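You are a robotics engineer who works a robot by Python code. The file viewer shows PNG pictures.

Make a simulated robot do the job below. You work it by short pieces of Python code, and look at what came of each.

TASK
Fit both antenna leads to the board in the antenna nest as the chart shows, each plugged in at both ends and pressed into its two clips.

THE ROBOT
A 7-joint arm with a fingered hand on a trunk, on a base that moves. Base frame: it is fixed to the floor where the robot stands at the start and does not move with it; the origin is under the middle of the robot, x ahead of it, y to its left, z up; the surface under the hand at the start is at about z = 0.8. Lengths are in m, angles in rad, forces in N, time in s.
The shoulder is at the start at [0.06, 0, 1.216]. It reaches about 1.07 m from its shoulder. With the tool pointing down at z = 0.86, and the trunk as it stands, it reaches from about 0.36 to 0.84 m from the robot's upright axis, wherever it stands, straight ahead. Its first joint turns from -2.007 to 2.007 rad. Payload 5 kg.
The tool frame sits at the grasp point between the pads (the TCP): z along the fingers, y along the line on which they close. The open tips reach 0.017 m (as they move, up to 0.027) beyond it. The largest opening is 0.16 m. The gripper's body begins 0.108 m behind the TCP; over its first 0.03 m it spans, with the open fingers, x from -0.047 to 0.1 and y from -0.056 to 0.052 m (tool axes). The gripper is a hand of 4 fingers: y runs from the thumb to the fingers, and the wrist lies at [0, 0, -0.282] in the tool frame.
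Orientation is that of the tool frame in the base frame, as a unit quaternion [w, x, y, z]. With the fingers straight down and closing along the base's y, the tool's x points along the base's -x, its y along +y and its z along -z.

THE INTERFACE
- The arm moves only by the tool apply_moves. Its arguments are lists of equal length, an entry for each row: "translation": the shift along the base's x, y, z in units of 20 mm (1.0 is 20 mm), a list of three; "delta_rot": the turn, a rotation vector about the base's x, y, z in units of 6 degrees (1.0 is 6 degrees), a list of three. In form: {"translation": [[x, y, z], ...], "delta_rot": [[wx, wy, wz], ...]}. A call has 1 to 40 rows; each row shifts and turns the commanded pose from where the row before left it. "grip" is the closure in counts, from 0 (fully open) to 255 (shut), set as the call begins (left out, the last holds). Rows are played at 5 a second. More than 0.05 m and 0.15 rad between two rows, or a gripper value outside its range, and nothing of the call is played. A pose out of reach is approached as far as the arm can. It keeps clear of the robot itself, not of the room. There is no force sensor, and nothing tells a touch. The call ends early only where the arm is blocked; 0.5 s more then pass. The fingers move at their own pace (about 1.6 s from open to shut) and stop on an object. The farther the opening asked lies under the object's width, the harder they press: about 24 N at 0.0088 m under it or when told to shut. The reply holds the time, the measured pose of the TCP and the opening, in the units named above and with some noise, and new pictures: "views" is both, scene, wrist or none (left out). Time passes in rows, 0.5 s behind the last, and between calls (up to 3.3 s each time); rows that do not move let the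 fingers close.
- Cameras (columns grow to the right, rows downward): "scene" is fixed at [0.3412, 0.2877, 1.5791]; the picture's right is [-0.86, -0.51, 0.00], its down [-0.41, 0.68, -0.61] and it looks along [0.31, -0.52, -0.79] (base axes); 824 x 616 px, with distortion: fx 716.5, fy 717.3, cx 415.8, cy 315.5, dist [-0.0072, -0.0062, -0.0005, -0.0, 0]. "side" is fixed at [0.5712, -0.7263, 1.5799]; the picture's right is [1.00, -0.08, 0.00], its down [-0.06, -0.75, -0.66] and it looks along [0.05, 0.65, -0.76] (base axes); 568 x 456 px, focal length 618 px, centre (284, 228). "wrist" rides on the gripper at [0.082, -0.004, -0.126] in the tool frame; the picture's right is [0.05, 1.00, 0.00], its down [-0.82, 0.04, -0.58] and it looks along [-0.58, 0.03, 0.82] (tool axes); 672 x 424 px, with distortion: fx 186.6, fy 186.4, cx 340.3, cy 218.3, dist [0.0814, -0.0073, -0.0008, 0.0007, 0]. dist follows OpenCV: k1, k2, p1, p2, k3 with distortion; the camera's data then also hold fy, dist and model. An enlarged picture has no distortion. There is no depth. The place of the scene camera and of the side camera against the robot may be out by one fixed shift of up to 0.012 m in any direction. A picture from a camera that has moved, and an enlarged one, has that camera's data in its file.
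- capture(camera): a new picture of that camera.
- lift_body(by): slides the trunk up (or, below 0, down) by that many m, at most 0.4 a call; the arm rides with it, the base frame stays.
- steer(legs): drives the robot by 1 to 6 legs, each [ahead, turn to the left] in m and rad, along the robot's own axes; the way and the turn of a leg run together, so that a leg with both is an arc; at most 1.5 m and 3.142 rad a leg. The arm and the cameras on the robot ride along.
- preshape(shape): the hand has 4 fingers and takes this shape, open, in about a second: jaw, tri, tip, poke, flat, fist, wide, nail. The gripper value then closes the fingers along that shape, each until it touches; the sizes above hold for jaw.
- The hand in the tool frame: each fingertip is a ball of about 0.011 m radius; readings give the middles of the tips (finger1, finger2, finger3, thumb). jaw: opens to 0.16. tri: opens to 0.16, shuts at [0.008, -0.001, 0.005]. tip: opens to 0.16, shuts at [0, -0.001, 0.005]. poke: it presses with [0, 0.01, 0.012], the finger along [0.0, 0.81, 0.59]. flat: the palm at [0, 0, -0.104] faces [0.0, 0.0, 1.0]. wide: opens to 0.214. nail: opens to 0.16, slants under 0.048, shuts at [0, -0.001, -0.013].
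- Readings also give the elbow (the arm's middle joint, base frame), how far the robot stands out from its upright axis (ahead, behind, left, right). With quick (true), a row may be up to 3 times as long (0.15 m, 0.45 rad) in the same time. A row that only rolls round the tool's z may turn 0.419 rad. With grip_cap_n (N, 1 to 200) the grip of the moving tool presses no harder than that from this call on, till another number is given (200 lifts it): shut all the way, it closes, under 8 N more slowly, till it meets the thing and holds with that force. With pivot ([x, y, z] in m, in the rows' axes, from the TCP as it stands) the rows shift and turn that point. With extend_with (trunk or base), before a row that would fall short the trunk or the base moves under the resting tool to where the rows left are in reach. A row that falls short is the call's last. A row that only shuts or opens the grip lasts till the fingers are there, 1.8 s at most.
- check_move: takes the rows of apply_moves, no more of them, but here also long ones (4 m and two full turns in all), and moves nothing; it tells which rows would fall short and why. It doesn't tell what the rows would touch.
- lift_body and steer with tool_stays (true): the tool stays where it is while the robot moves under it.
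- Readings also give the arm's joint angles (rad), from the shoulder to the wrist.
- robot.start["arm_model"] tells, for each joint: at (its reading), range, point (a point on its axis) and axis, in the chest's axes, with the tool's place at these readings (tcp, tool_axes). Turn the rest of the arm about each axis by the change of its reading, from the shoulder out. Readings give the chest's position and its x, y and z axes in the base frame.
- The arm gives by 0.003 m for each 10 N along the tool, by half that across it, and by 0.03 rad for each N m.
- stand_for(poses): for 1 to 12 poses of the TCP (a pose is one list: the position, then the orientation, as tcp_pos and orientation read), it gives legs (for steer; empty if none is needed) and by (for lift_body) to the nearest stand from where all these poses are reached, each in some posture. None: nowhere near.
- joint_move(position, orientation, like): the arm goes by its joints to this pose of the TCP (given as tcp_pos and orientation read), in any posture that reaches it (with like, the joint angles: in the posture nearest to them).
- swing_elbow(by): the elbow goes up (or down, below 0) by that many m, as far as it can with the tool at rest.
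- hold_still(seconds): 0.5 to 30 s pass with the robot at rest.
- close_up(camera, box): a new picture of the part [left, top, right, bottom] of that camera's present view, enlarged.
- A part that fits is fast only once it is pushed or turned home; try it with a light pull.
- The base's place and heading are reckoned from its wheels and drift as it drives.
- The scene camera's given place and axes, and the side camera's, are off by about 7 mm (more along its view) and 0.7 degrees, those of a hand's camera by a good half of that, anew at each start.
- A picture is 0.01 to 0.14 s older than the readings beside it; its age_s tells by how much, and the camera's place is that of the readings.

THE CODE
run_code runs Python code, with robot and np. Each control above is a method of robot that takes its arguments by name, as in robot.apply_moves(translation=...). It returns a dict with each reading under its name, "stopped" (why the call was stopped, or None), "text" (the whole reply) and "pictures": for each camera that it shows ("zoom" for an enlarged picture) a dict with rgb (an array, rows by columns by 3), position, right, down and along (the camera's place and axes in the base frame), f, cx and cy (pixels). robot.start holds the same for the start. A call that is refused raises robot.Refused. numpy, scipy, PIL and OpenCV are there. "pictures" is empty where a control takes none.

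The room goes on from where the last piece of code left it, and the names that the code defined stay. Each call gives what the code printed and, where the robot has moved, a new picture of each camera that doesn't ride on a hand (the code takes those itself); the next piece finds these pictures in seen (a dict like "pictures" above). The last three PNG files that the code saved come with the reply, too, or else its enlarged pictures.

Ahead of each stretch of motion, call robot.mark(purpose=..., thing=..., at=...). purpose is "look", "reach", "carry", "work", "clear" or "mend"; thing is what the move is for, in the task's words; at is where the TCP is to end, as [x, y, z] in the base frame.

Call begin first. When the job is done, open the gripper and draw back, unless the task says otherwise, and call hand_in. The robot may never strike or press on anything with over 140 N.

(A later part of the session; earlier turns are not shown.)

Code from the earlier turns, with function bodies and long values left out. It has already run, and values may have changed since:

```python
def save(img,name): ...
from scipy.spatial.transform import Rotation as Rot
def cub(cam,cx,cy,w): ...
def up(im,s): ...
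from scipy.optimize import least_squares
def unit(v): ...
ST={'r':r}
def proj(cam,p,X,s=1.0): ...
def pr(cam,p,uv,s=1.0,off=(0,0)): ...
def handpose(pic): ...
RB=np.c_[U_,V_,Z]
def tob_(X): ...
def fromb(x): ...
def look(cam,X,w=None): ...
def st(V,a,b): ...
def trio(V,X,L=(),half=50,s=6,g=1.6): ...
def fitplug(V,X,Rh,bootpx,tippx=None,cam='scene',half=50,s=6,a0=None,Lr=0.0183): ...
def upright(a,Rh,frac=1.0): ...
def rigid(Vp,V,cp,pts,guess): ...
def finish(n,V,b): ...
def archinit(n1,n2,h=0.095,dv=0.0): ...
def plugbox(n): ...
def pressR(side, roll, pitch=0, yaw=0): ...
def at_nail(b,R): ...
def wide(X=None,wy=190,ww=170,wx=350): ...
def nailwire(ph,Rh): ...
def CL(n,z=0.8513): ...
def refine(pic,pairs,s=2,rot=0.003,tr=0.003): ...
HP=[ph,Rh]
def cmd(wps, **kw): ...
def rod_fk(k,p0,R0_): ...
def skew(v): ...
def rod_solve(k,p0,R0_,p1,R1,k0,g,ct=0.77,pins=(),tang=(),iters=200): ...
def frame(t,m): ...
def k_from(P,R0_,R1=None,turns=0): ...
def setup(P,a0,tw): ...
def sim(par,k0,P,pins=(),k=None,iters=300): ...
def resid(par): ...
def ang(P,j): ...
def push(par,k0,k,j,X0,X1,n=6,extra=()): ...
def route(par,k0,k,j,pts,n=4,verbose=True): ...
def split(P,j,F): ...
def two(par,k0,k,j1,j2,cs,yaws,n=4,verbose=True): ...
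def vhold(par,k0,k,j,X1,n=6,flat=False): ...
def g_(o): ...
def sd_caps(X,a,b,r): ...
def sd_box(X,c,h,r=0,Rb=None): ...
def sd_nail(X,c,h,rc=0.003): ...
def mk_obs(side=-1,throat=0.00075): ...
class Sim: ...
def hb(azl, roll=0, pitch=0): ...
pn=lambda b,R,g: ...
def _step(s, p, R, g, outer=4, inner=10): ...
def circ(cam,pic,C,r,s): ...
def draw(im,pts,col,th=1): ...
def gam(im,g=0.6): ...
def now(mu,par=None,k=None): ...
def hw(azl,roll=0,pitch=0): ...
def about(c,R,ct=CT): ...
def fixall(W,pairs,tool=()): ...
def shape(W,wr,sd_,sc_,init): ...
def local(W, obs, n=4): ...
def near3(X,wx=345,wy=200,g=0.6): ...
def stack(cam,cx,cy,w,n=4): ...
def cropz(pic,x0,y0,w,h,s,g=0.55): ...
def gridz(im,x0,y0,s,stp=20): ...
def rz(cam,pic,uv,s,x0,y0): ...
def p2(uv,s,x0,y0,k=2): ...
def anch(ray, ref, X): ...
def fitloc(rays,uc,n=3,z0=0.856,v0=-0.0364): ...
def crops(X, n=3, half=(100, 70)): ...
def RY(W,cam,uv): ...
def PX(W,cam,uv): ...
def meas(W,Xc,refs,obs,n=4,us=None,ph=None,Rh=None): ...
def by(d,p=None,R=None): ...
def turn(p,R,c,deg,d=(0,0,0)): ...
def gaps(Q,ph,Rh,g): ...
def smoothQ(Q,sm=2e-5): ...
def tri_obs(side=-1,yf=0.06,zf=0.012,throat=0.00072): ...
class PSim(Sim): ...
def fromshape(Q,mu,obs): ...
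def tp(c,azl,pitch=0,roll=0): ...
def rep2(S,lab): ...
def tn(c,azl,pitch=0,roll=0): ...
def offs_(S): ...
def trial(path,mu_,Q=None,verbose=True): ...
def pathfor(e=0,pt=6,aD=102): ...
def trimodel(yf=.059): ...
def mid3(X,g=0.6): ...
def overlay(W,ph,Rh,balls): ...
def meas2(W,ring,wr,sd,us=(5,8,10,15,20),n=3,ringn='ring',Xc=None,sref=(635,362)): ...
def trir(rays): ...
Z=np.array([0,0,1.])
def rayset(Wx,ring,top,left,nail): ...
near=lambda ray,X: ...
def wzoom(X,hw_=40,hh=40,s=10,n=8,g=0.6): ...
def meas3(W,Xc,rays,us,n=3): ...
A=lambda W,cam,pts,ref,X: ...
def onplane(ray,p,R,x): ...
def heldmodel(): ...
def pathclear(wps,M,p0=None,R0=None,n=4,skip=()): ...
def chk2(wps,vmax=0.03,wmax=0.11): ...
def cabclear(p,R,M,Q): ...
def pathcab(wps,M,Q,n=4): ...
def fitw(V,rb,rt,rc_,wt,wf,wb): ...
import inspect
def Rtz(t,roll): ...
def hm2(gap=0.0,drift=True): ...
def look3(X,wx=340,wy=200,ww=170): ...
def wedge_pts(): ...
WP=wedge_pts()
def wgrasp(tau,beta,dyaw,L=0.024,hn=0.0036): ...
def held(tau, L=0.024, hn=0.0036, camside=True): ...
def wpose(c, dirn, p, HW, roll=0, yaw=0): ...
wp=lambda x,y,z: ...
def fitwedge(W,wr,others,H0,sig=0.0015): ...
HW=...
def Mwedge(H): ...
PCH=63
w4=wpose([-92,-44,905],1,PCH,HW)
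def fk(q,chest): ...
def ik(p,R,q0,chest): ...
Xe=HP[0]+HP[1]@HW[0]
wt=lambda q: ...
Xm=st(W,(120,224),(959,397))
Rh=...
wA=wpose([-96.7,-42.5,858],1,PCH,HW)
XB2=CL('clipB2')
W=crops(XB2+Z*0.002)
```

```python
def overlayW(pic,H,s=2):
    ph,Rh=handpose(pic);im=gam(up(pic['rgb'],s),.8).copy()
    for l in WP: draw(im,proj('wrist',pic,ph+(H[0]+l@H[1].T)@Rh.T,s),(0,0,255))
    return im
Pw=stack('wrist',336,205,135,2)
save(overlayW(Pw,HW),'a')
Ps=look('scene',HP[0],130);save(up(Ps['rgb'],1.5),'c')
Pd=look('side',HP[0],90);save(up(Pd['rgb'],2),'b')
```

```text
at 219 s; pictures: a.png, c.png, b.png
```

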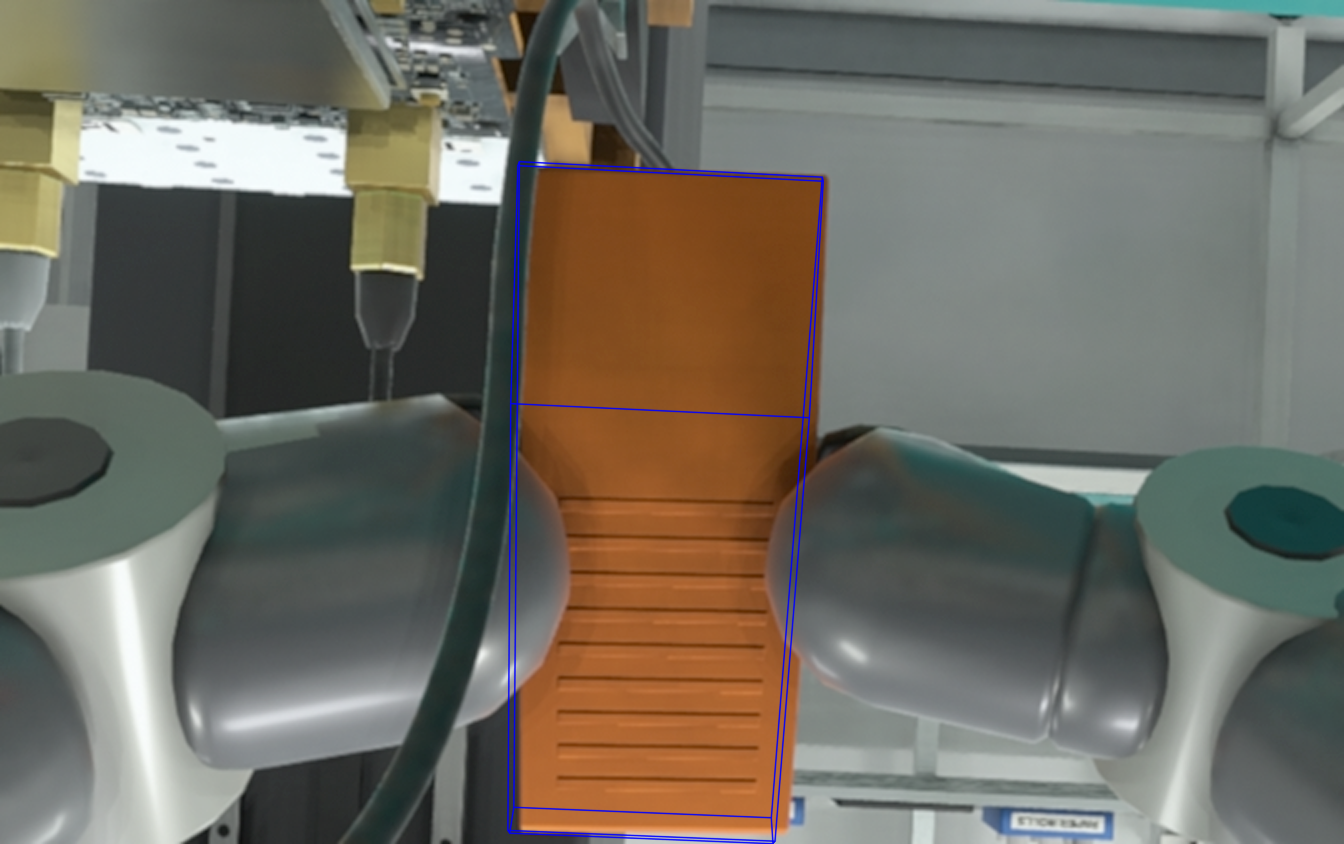

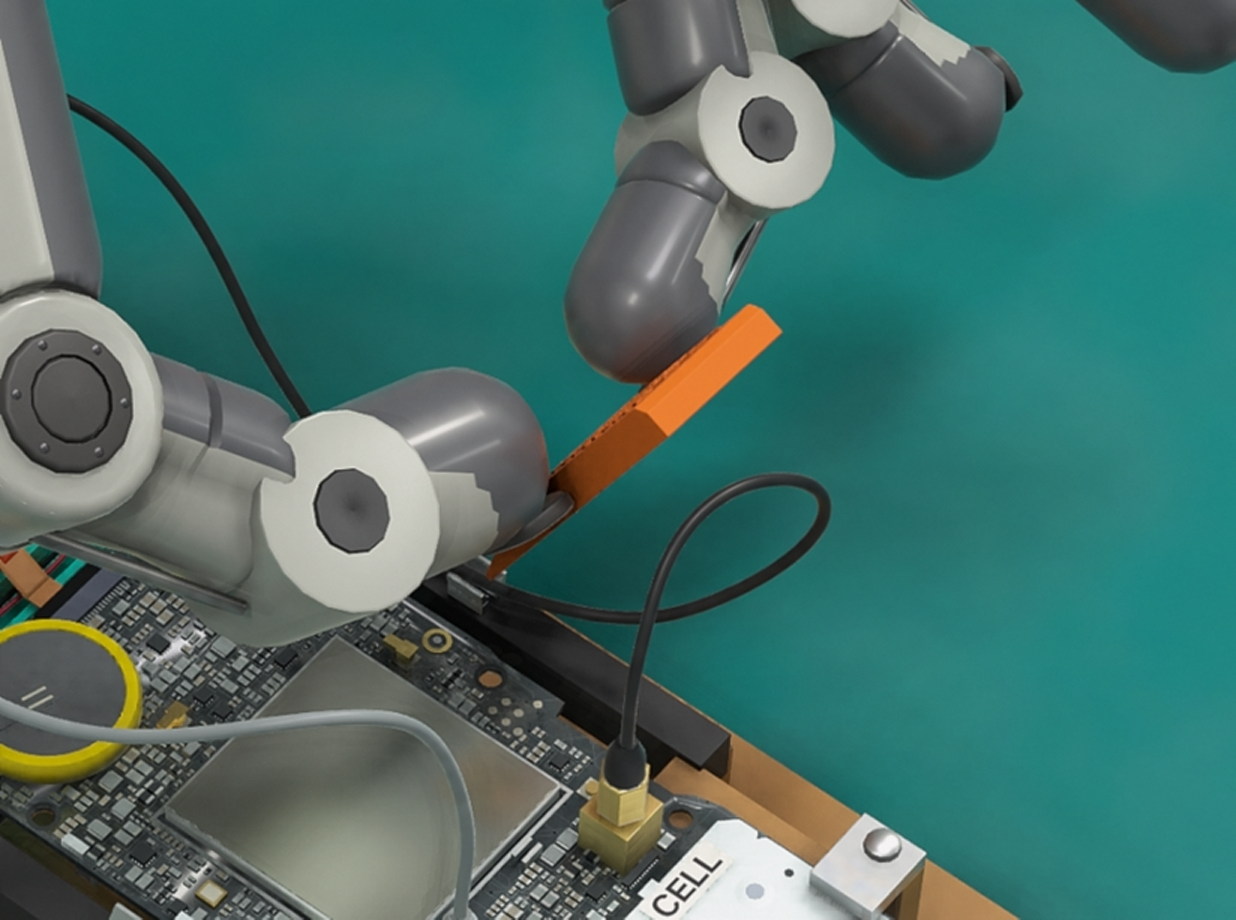

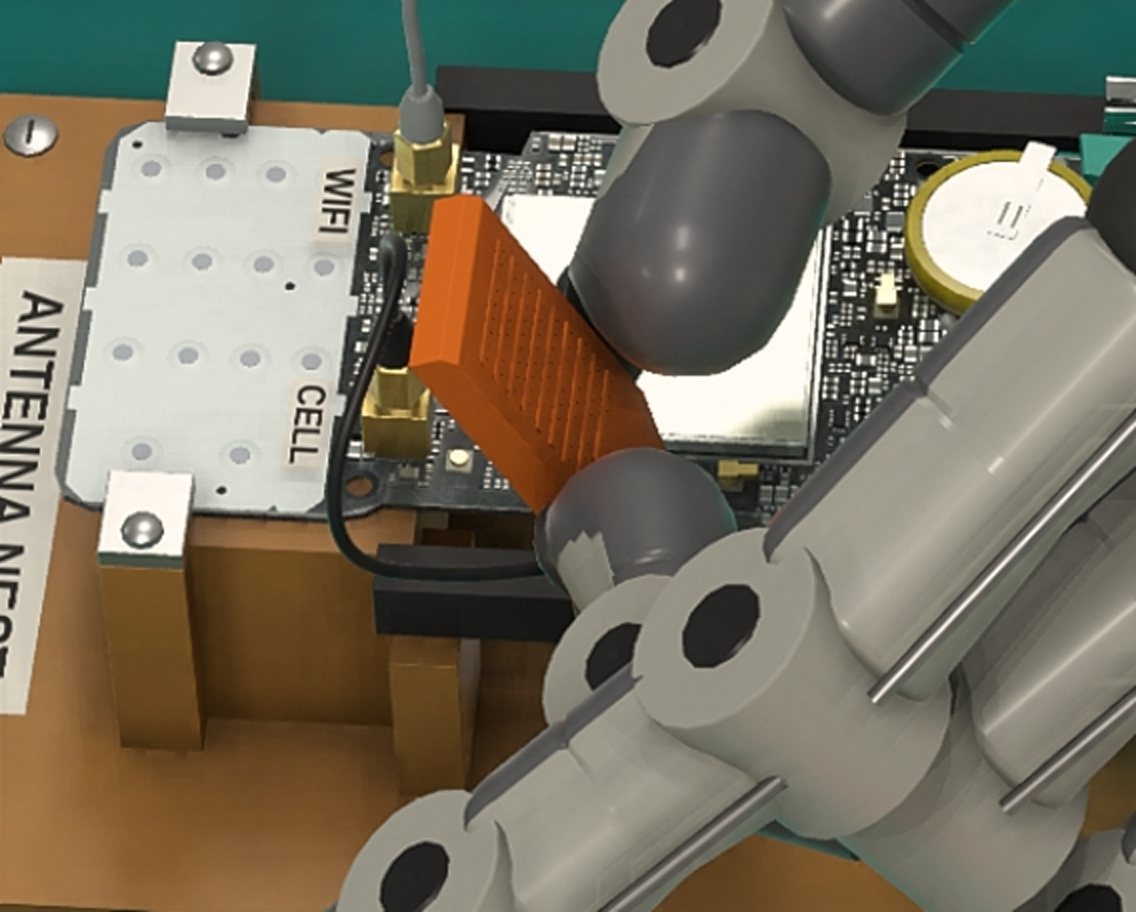

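```python
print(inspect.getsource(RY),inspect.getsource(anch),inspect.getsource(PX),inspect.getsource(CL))
def cp(n,du,dv,z=0.8513): q=tob_(CL(n));return fromb([q[0]+du/1000,q[1]+dv/1000,z])
for cam in('wrist','scene'):
    print(cam,[np.round(PX(W,cam,cp('clipB2',du,dv)),0).tolist() for du,dv in((0,0),(-3,-2.5),(3,-2.5),(-3,2.5),(3,2.5))])
```

```text
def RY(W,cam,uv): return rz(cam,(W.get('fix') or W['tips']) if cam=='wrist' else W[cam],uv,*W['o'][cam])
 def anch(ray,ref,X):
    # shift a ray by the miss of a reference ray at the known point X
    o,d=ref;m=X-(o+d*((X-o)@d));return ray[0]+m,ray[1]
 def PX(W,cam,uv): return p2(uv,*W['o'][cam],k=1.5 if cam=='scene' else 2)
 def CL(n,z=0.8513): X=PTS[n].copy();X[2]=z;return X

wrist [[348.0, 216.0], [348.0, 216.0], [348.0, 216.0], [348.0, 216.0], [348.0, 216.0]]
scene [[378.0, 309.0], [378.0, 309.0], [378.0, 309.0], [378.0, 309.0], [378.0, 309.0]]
at 219 s; pictures: none, as the robot has not moved
```

```python
def toc(W,cam,X):
    s,x0,y0=W['o'][cam];p=(W.get('fix') or W['tips']) if cam=='wrist' else W[cam]
    return (proj(cam,p,X)-[x0,y0]+.5)*s-.5
for cam in('wrist','scene'):
    print(cam,[np.round(toc(W,cam,cp('clipB2',du,dv))[0],0).tolist() for du,dv in((0,0),(-3,-2.5),(3,-2.5),(-3,2.5),(3,2.5))])
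def edgepos(W,clip,scene_c,scene_ref,wr_line,wr_ref,wr_refpt):
    # inner corner of the edge: scene ray cut with the plane through the edge seen by the wrist camera
    Xc=CL(clip);o,d=anch(RY(W,'scene',scene_c),RY(W,'scene',scene_ref),Xc)
    r1,r2=[anch(RY(W,'wrist',q),RY(W,'wrist',wr_ref),wr_refpt) for q in wr_line]
    n=unit(np.cross(r1[1],r2[1]));X=o+d*((r1[0]-o)@n)/(d@n)
    print('corner rel clip',((X-Xc)@RB*1000).round(2),'z %.1f'%(X[2]*1000));return X
Xk=edgepos(W,'clipB2',(680,441),(651,426),[(660,596),(1270,611)],(853,330),cp('clipB2',-3,-2.5))
print('HP says',((HP[0]+HP[1]@wt((0,11.3,0))-XB2)@RB*1000).round(2))
```

```text
wrist [[646.0, 336.0], [734.0, 369.0], [725.0, 311.0], [570.0, 360.0], [553.0, 301.0]]
scene [[641.0, 427.0], [720.0, 426.0], [625.0, 365.0], [658.0, 489.0], [563.0, 427.0]]
corner rel clip [-5.18  4.63  8.01] z 859.3
HP says [-4.49  4.81  6.7 ]
at 219 s; pictures: none, as the robot has not moved
```

```python
Xk=edgepos(W,'clipB2',(680,441),(644,424),[(660,596),(1270,611)],(853,330),cp('clipB2',-3,-2.5))
V_={'side':Pd,'scene':Ps}
Tm=st(V_,(412,365),(782,330));print('thickM',tob_(Tm)*1000)
o,d=pr('scene',Ps,(667,438),1.5)
from scipy.optimize import brentq
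t=least_squares(lambda t:[np.linalg.norm(o+d*t[0]-Tm)-0.0226,(np.linalg.norm(o+d*t[0]-Xk)-0.057)*2],[0.8],x_scale=.001).x[0];Tp=o+d*t
print('thickP',tob_(Tp)*1000,'corner',tob_(Xk)*1000)
w_=unit(Xk-Tp);y_=unit(Tp-Tm);print('w',RB.T@w_,np.degrees(np.arcsin(-w_[2])),'y',RB.T@y_,w_@y_)
```

```text
corner rel clip [-5.49  4.46  7.93] z 859.2
thickM [-123.598   -55.1331  909.689 ]
thickP [-123.267   -32.13    910.1065] corner [-97.7024 -31.5495 859.2342]
w [ 0.449   0.0102 -0.8935] 63.313403778861215 y [0.0144 0.9997 0.0181] 0.00044085877270942924
at 219 s; pictures: none, as the robot has not moved
```

```python
robot.mark(purpose='work',thing='press the black lead into its clip nearer CELL',at=by([0.9,0,-11.5])[0].round(4).tolist())
r=cmd([by([0.9,0,-7.7])],vmax=0.002,grip=255,grip_cap_n=18)
W0=W;W=crops(XB2+Z*0.002)
```

```text
t 220.2 stopped None tcp [0.5854, -0.1969, 0.8738] q [-0.035, 0.893, -0.06, -0.445] open 0.0105 
 tips [[0.0306, 0.0946, 0.0038], [0.0005, 0.0164, -0.0091], [-0.0297, 0.095, 0.0048], [0.0003, -0.0212, -0.0129]] 
 joints [0.225, 1.328, -0.22, 0.986, -0.737, 2.176, 0.553] chest [0.0822, -0.0003, 1.2169]
at 220 s; pictures: scene, side, a.png, b.png, c.png
```

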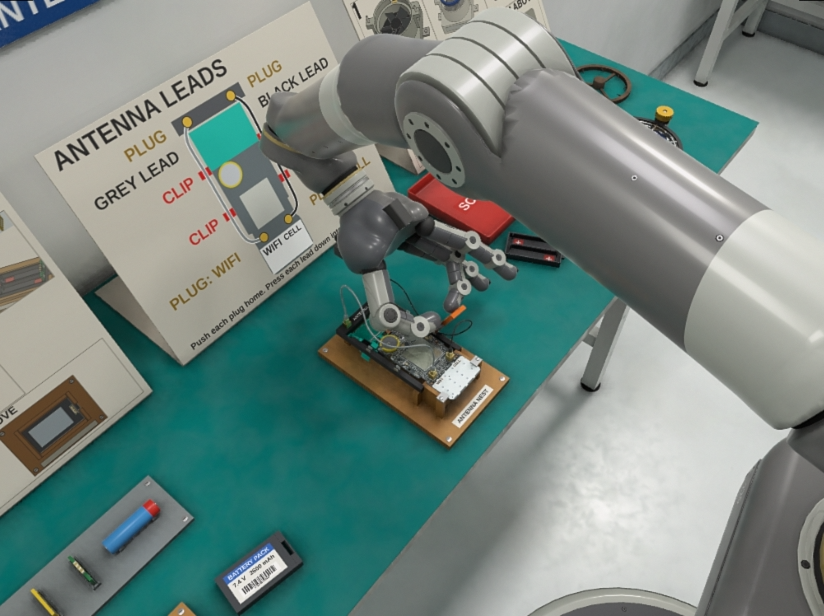

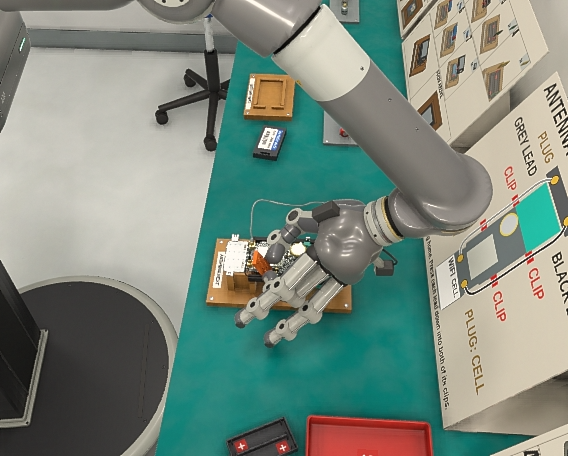

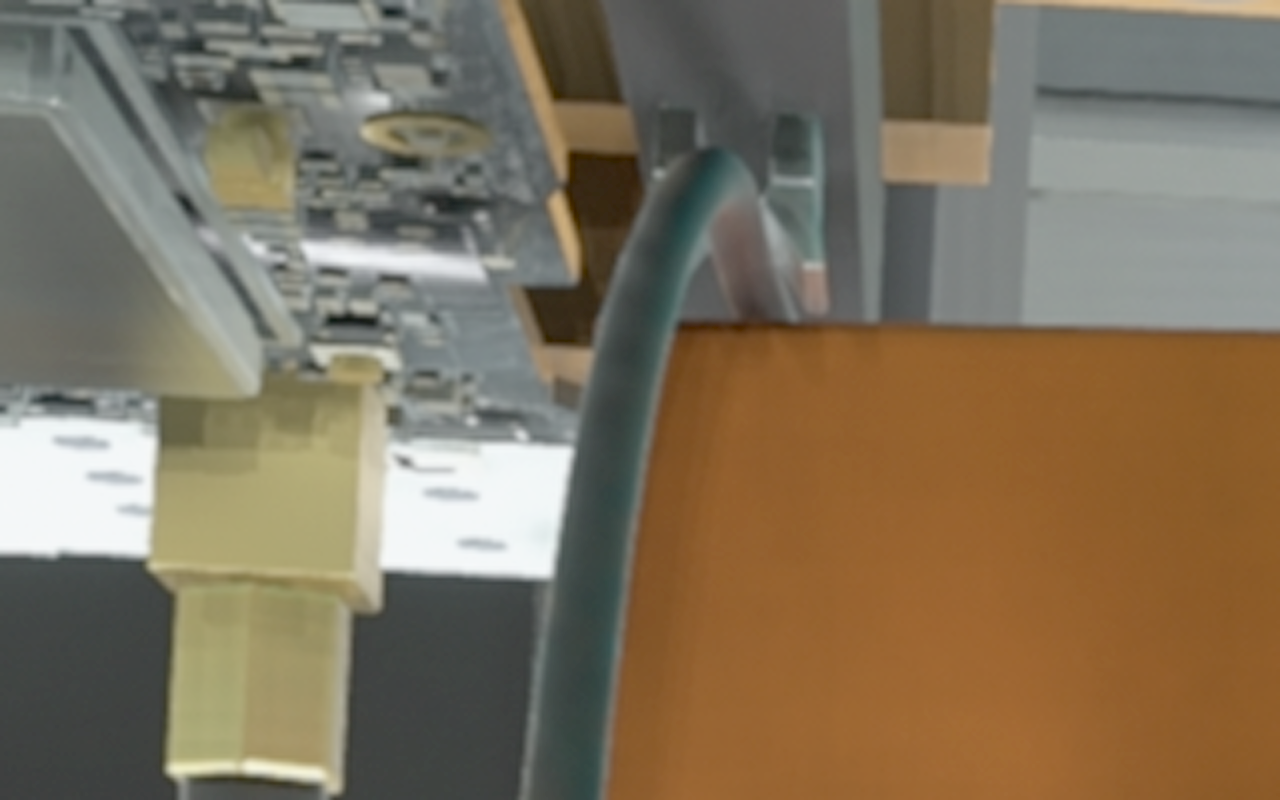

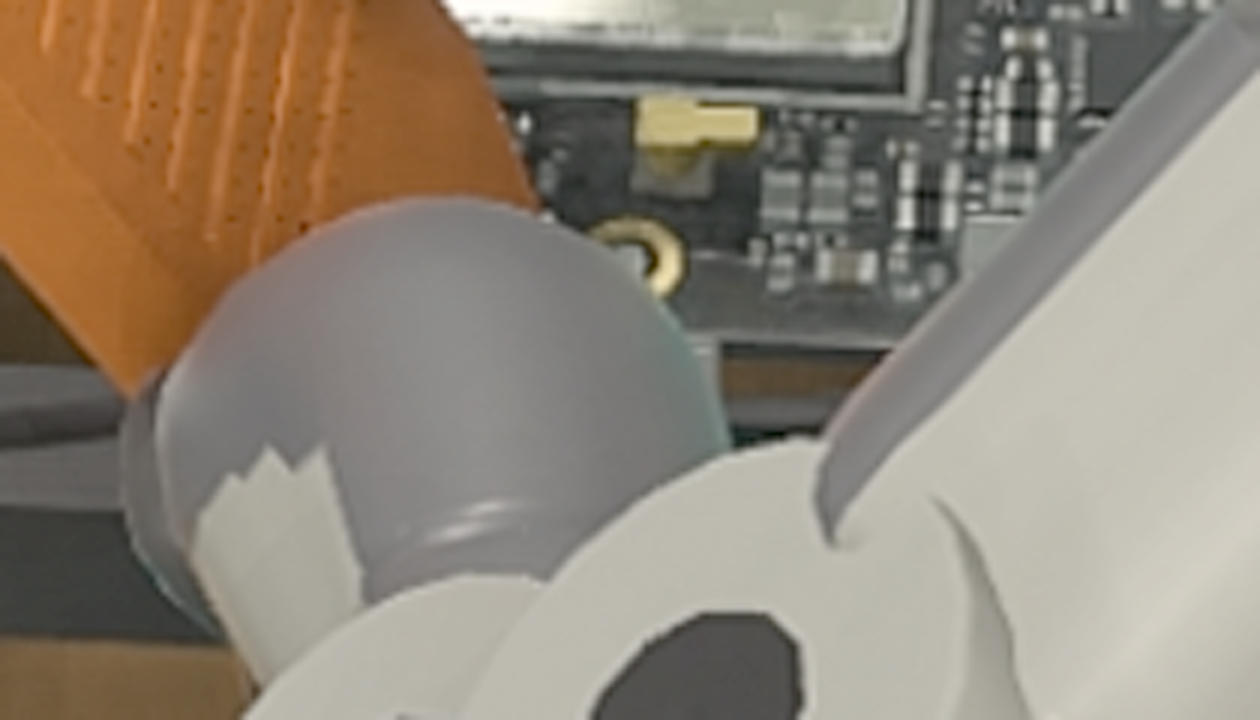

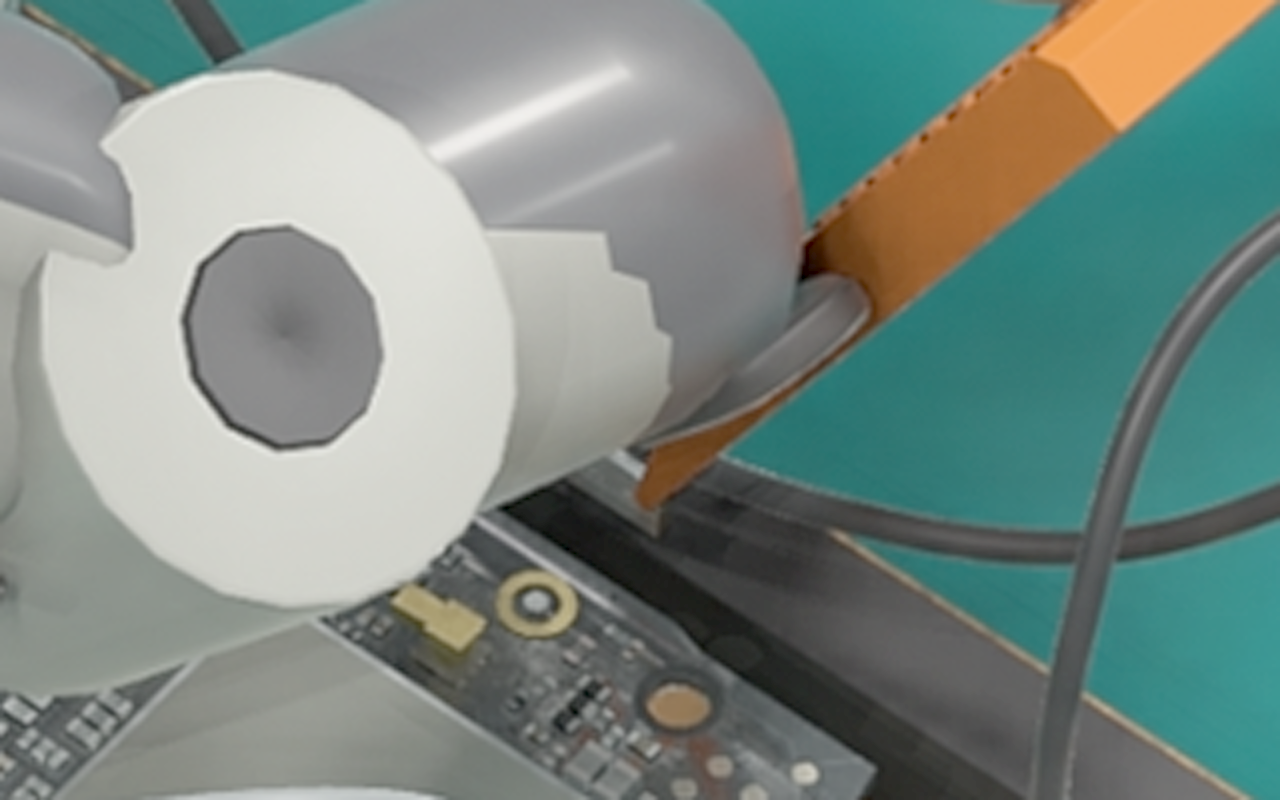

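```python
Xk=edgepos(W,'clipB2',(647,511),(644,424),[(690,322),(1270,334)],(815,314),cp('clipB2',-3,-2.5))
```

```text
corner rel clip [-3.61  4.36  0.41] z 851.7
at 220 s; pictures: none, as the robot has not moved
```

```python
r=cmd([by([-1.1,0,0]),by([-1.1,0,-4.0])],vmax=0.0012)
W1=W;W=crops(XB2+Z*0.002)
```

```text
t 221.9 stopped None tcp [0.5822, -0.1969, 0.8675] q [-0.035, 0.893, -0.06, -0.445] open 0.0104 
 tips [[0.0306, 0.0946, 0.0038], [0.0005, 0.0164, -0.0091], [-0.0297, 0.095, 0.0048], [0.0003, -0.0212, -0.0129]] 
 joints [0.225, 1.333, -0.22, 0.986, -0.73, 2.164, 0.56] chest [0.0821, -0.0003, 1.2169]
at 222 s; pictures: scene, side, a.png, b.png, c.png
```

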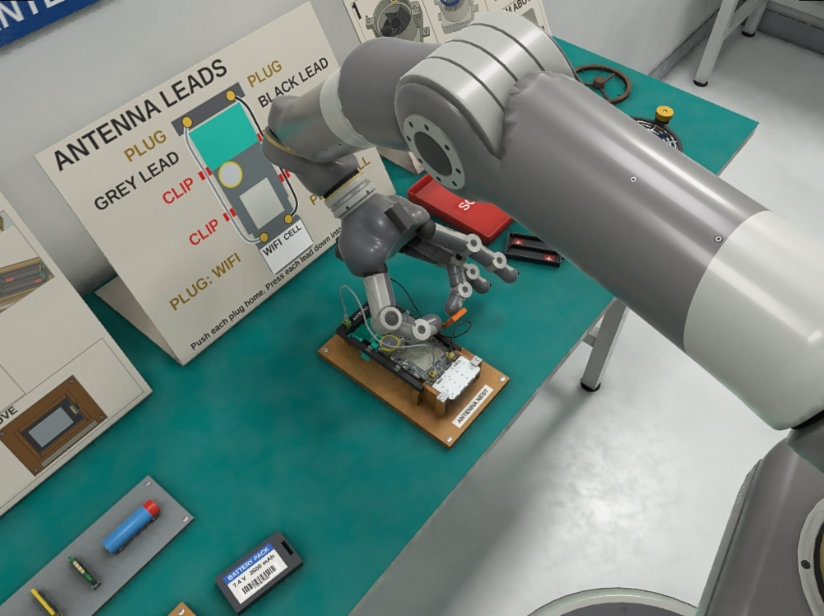

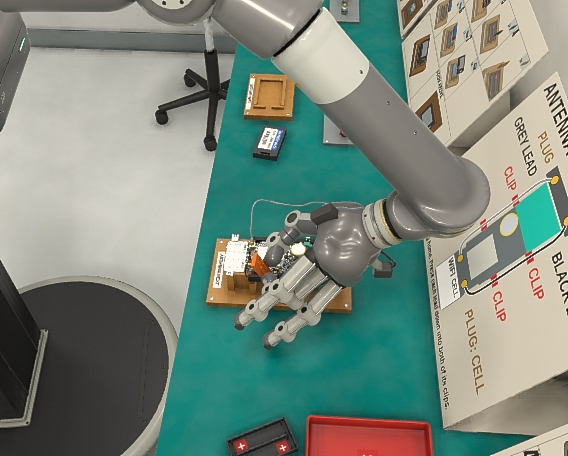

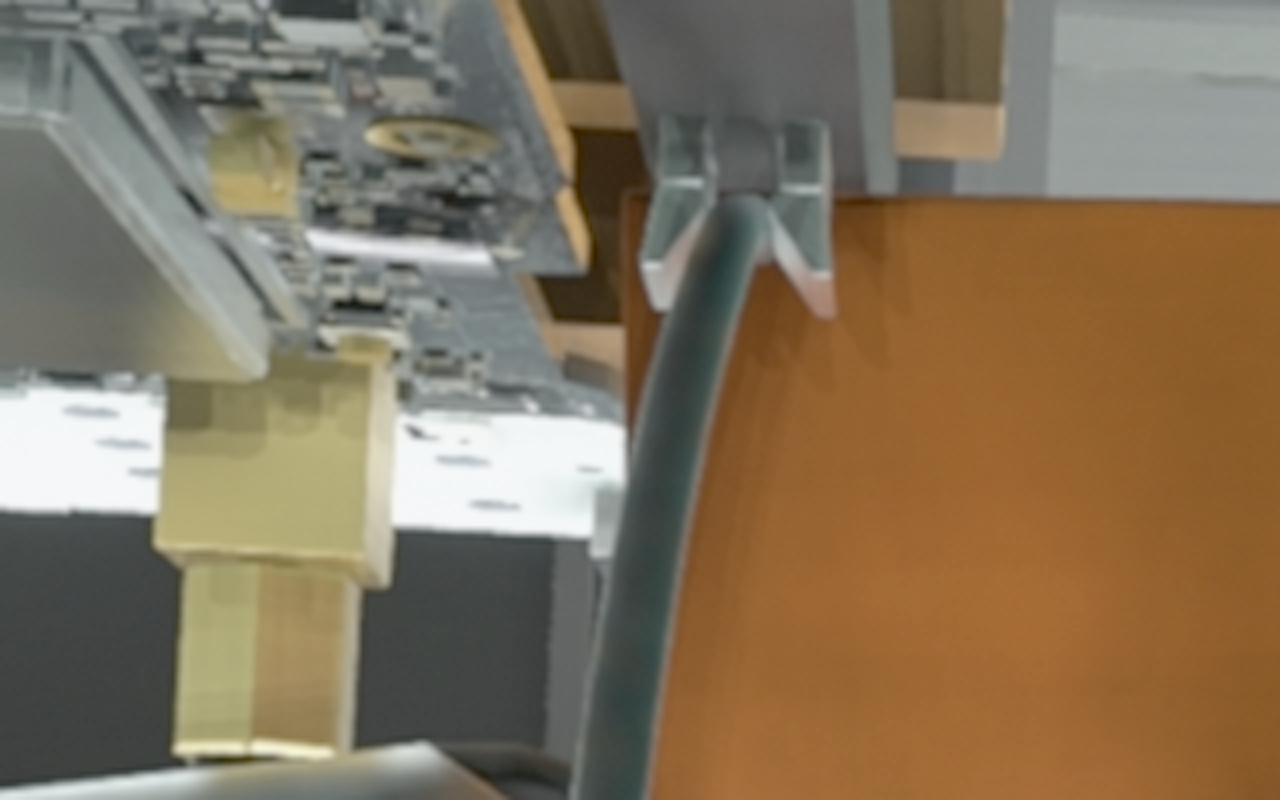

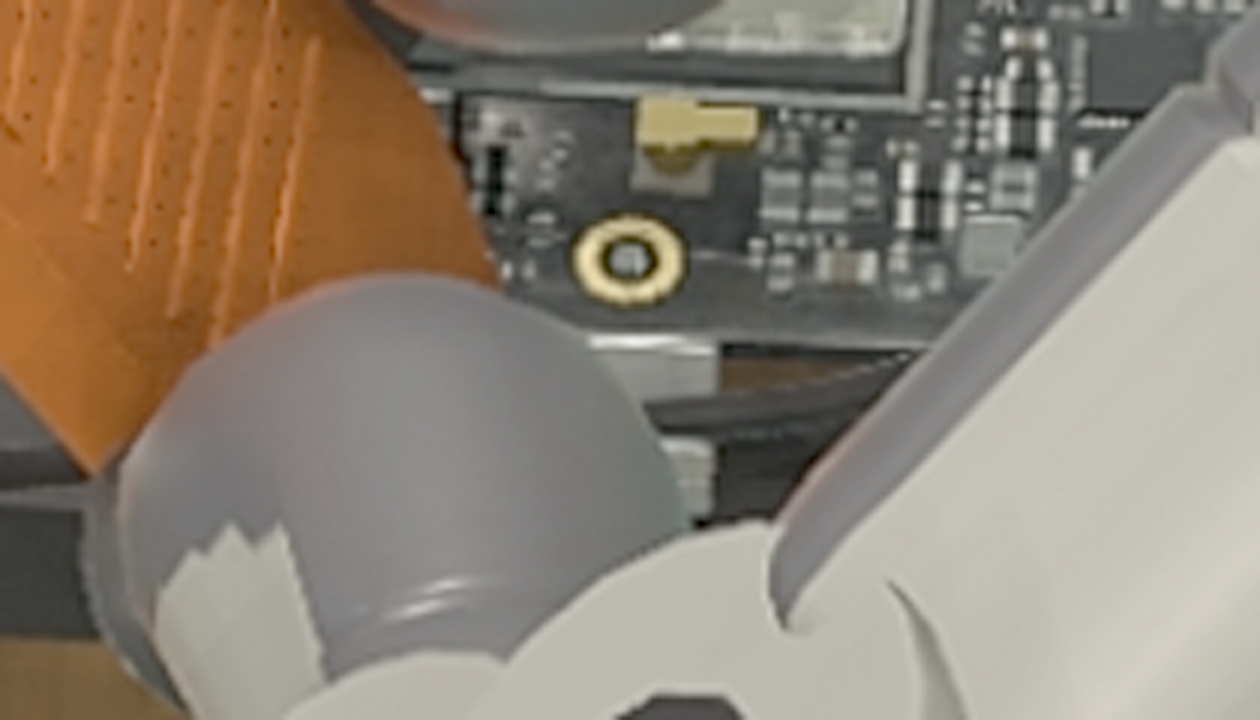

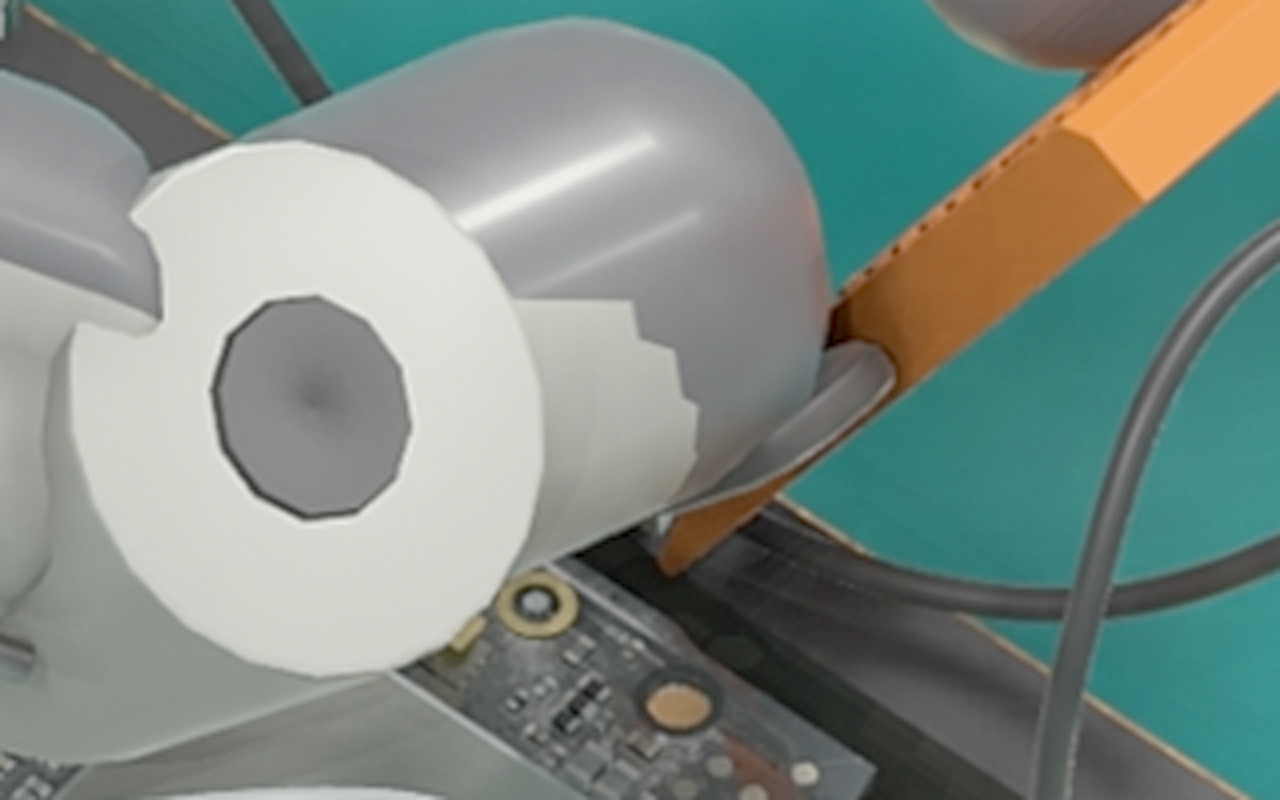

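```python
Xk=edgepos(W,'clipB2',(670,580),(644,424),[(625,190),(1270,203)],(823,318),cp('clipB2',-3,-2.5))
def wz(W,c,half=(50,36),s=12,g=0.6):
    ss,x0,y0=W['o']['wrist'];x=int((c[0]+.5)/ss+x0);y=int((c[1]+.5)/ss+y0)
    return cropz(W['tips'],x-half[0],y-half[1],2*half[0],2*half[1],s,g)
save(np.hstack([wz(W1,(735,215),(35,40)),wz(W,(740,220),(35,40))]),'a')
```

```text
corner rel clip [-5.18  4.3  -4.09] z 847.2
at 222 s; pictures: a.png
```

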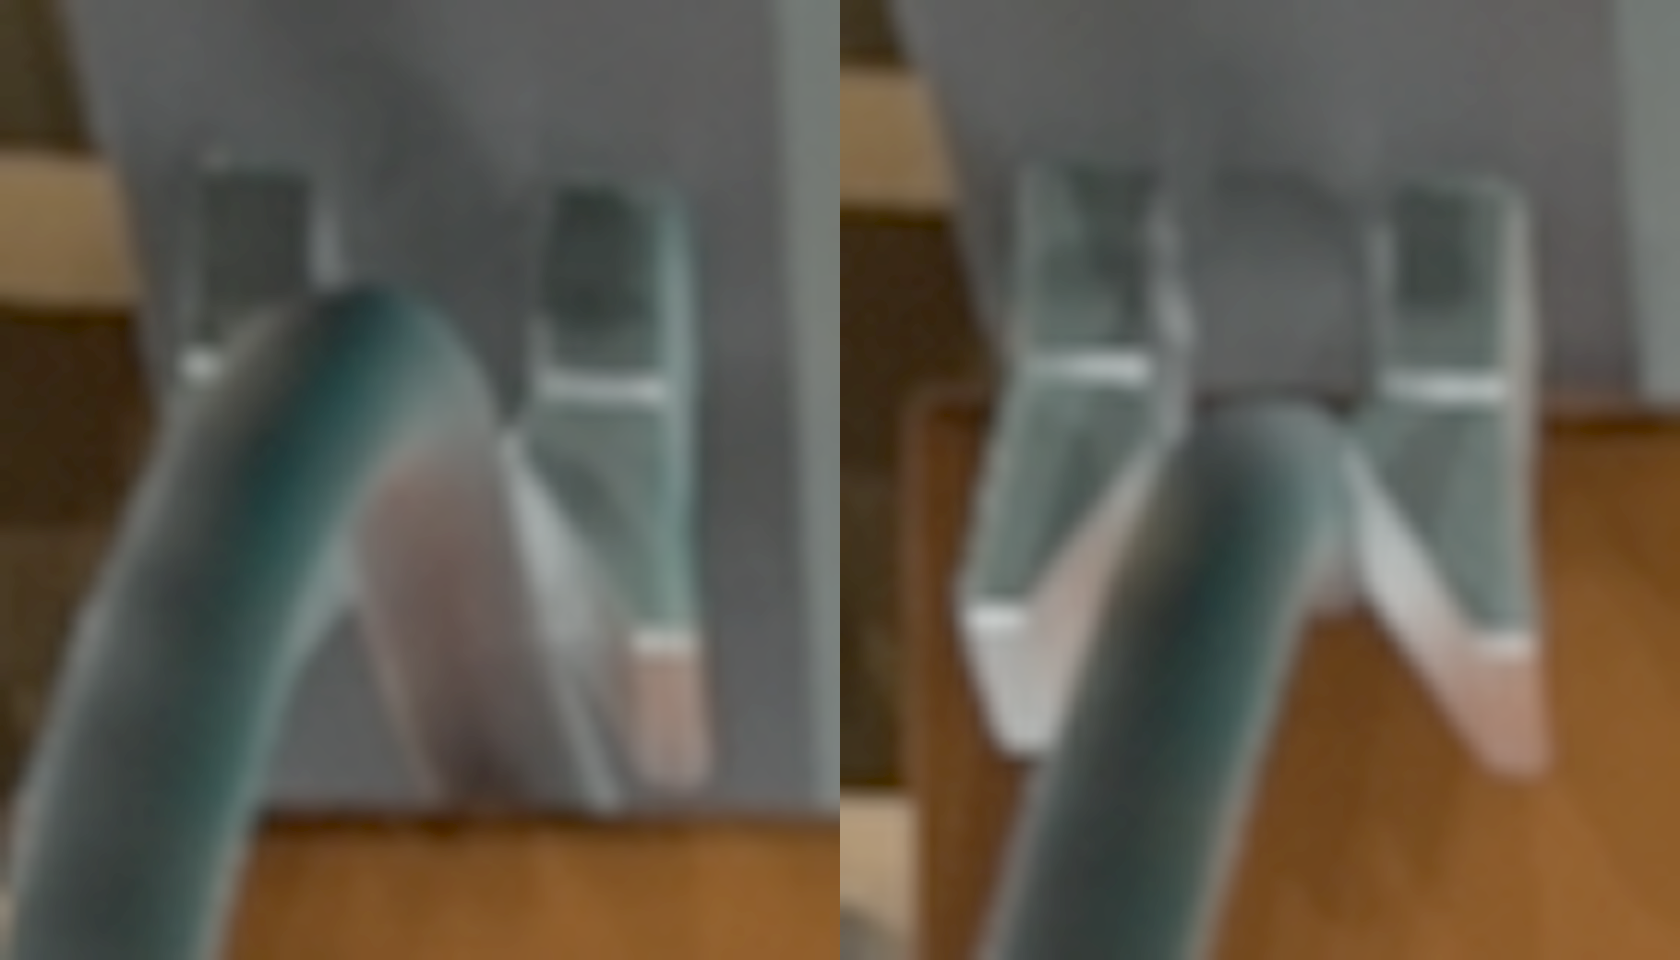

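```python
r=cmd([by([0.7,0,-0.9])],vmax=0.0006)
W2=W;W=crops(XB2+Z*0.002)
c=toc(W,'wrist',XB2)[0];c2=toc(W2,'wrist',XB2)[0]
```

```text
t 222.4 stopped None tcp [0.5822, -0.1968, 0.8675] q [-0.035, 0.893, -0.06, -0.445] open 0.0103 
 tips [[0.0306, 0.0946, 0.0038], [0.0005, 0.0164, -0.0091], [-0.0297, 0.095, 0.0048], [0.0003, -0.0212, -0.0129]] 
 joints [0.225, 1.333, -0.22, 0.988, -0.73, 2.164, 0.56] chest [0.082, -0.0003, 1.2169]
at 222 s; pictures: scene, side, a.png, b.png, c.png
```

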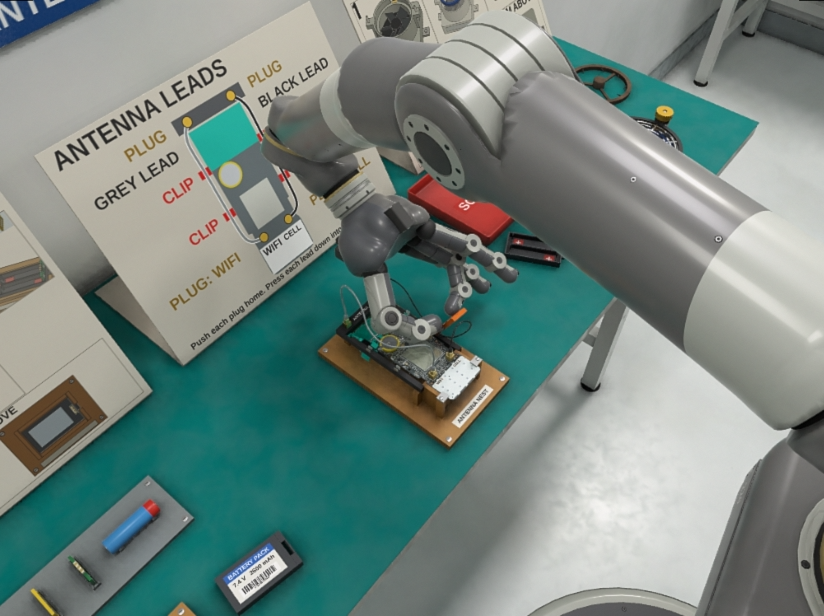

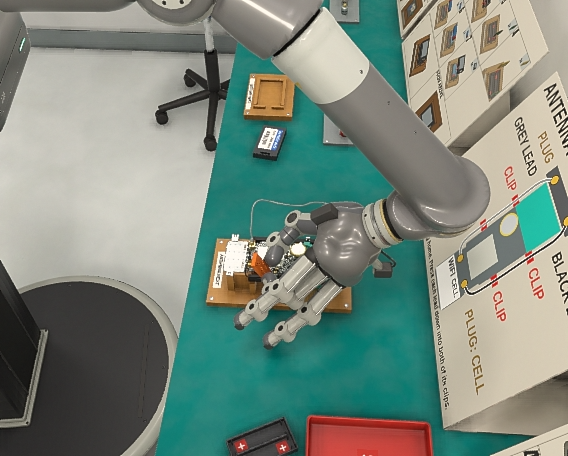

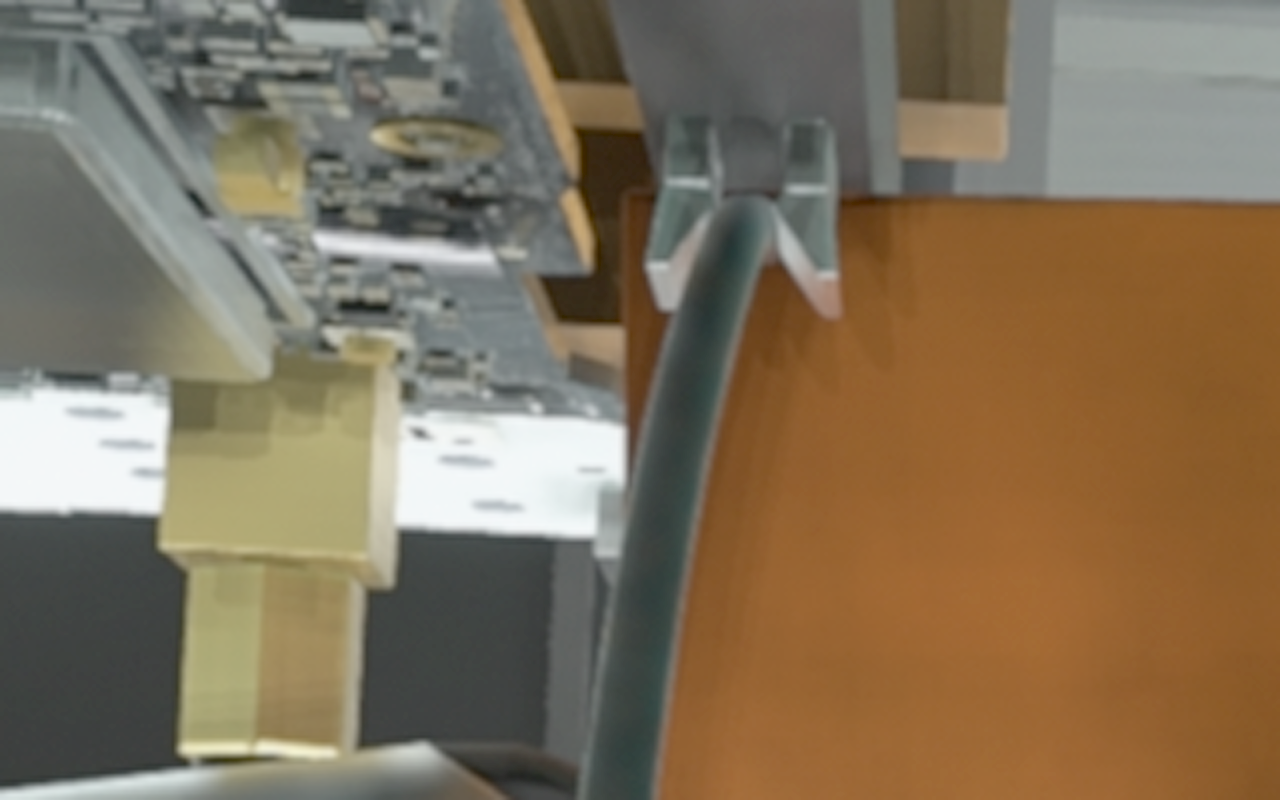

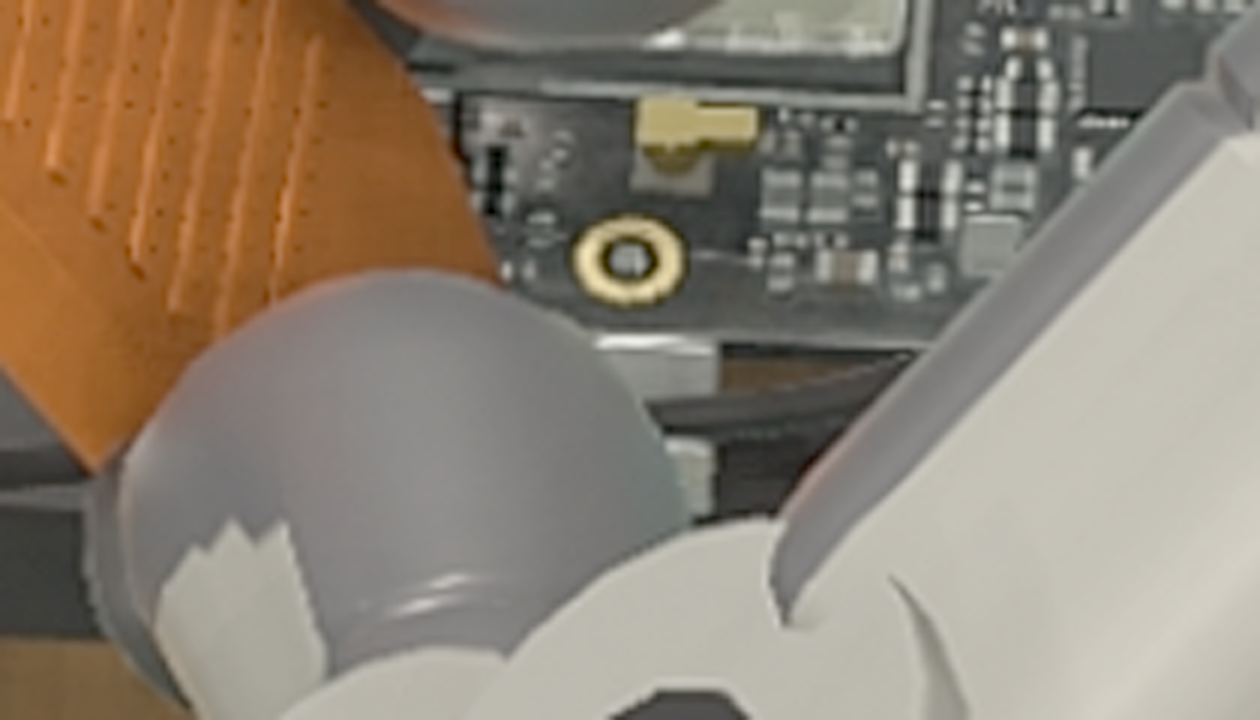

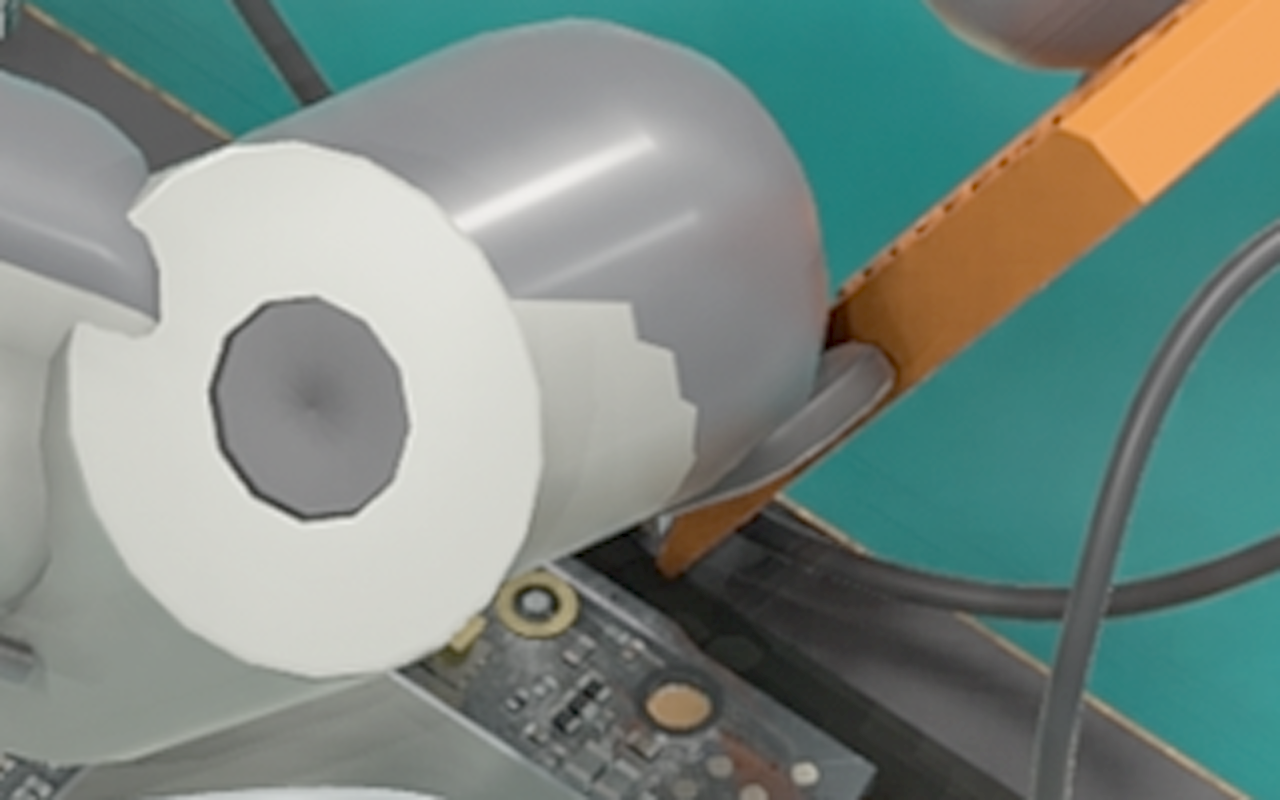

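```python
r=cmd([by([0,0,8])],vmax=0.002)
W3=W;W=crops(XB2+Z*0.002)
```

```text
t 224.3 stopped None tcp [0.5833, -0.1966, 0.8763] q [-0.035, 0.893, -0.06, -0.445] open 0.0103 
 tips [[0.0306, 0.0946, 0.0038], [0.0005, 0.0164, -0.0091], [-0.0297, 0.095, 0.0048], [0.0003, -0.0212, -0.0129]] 
 joints [0.223, 1.319, -0.222, 0.997, -0.735, 2.173, 0.553] chest [0.0821, -0.0003, 1.2169]
at 224 s; pictures: scene, side, a.png, b.png, c.png
```

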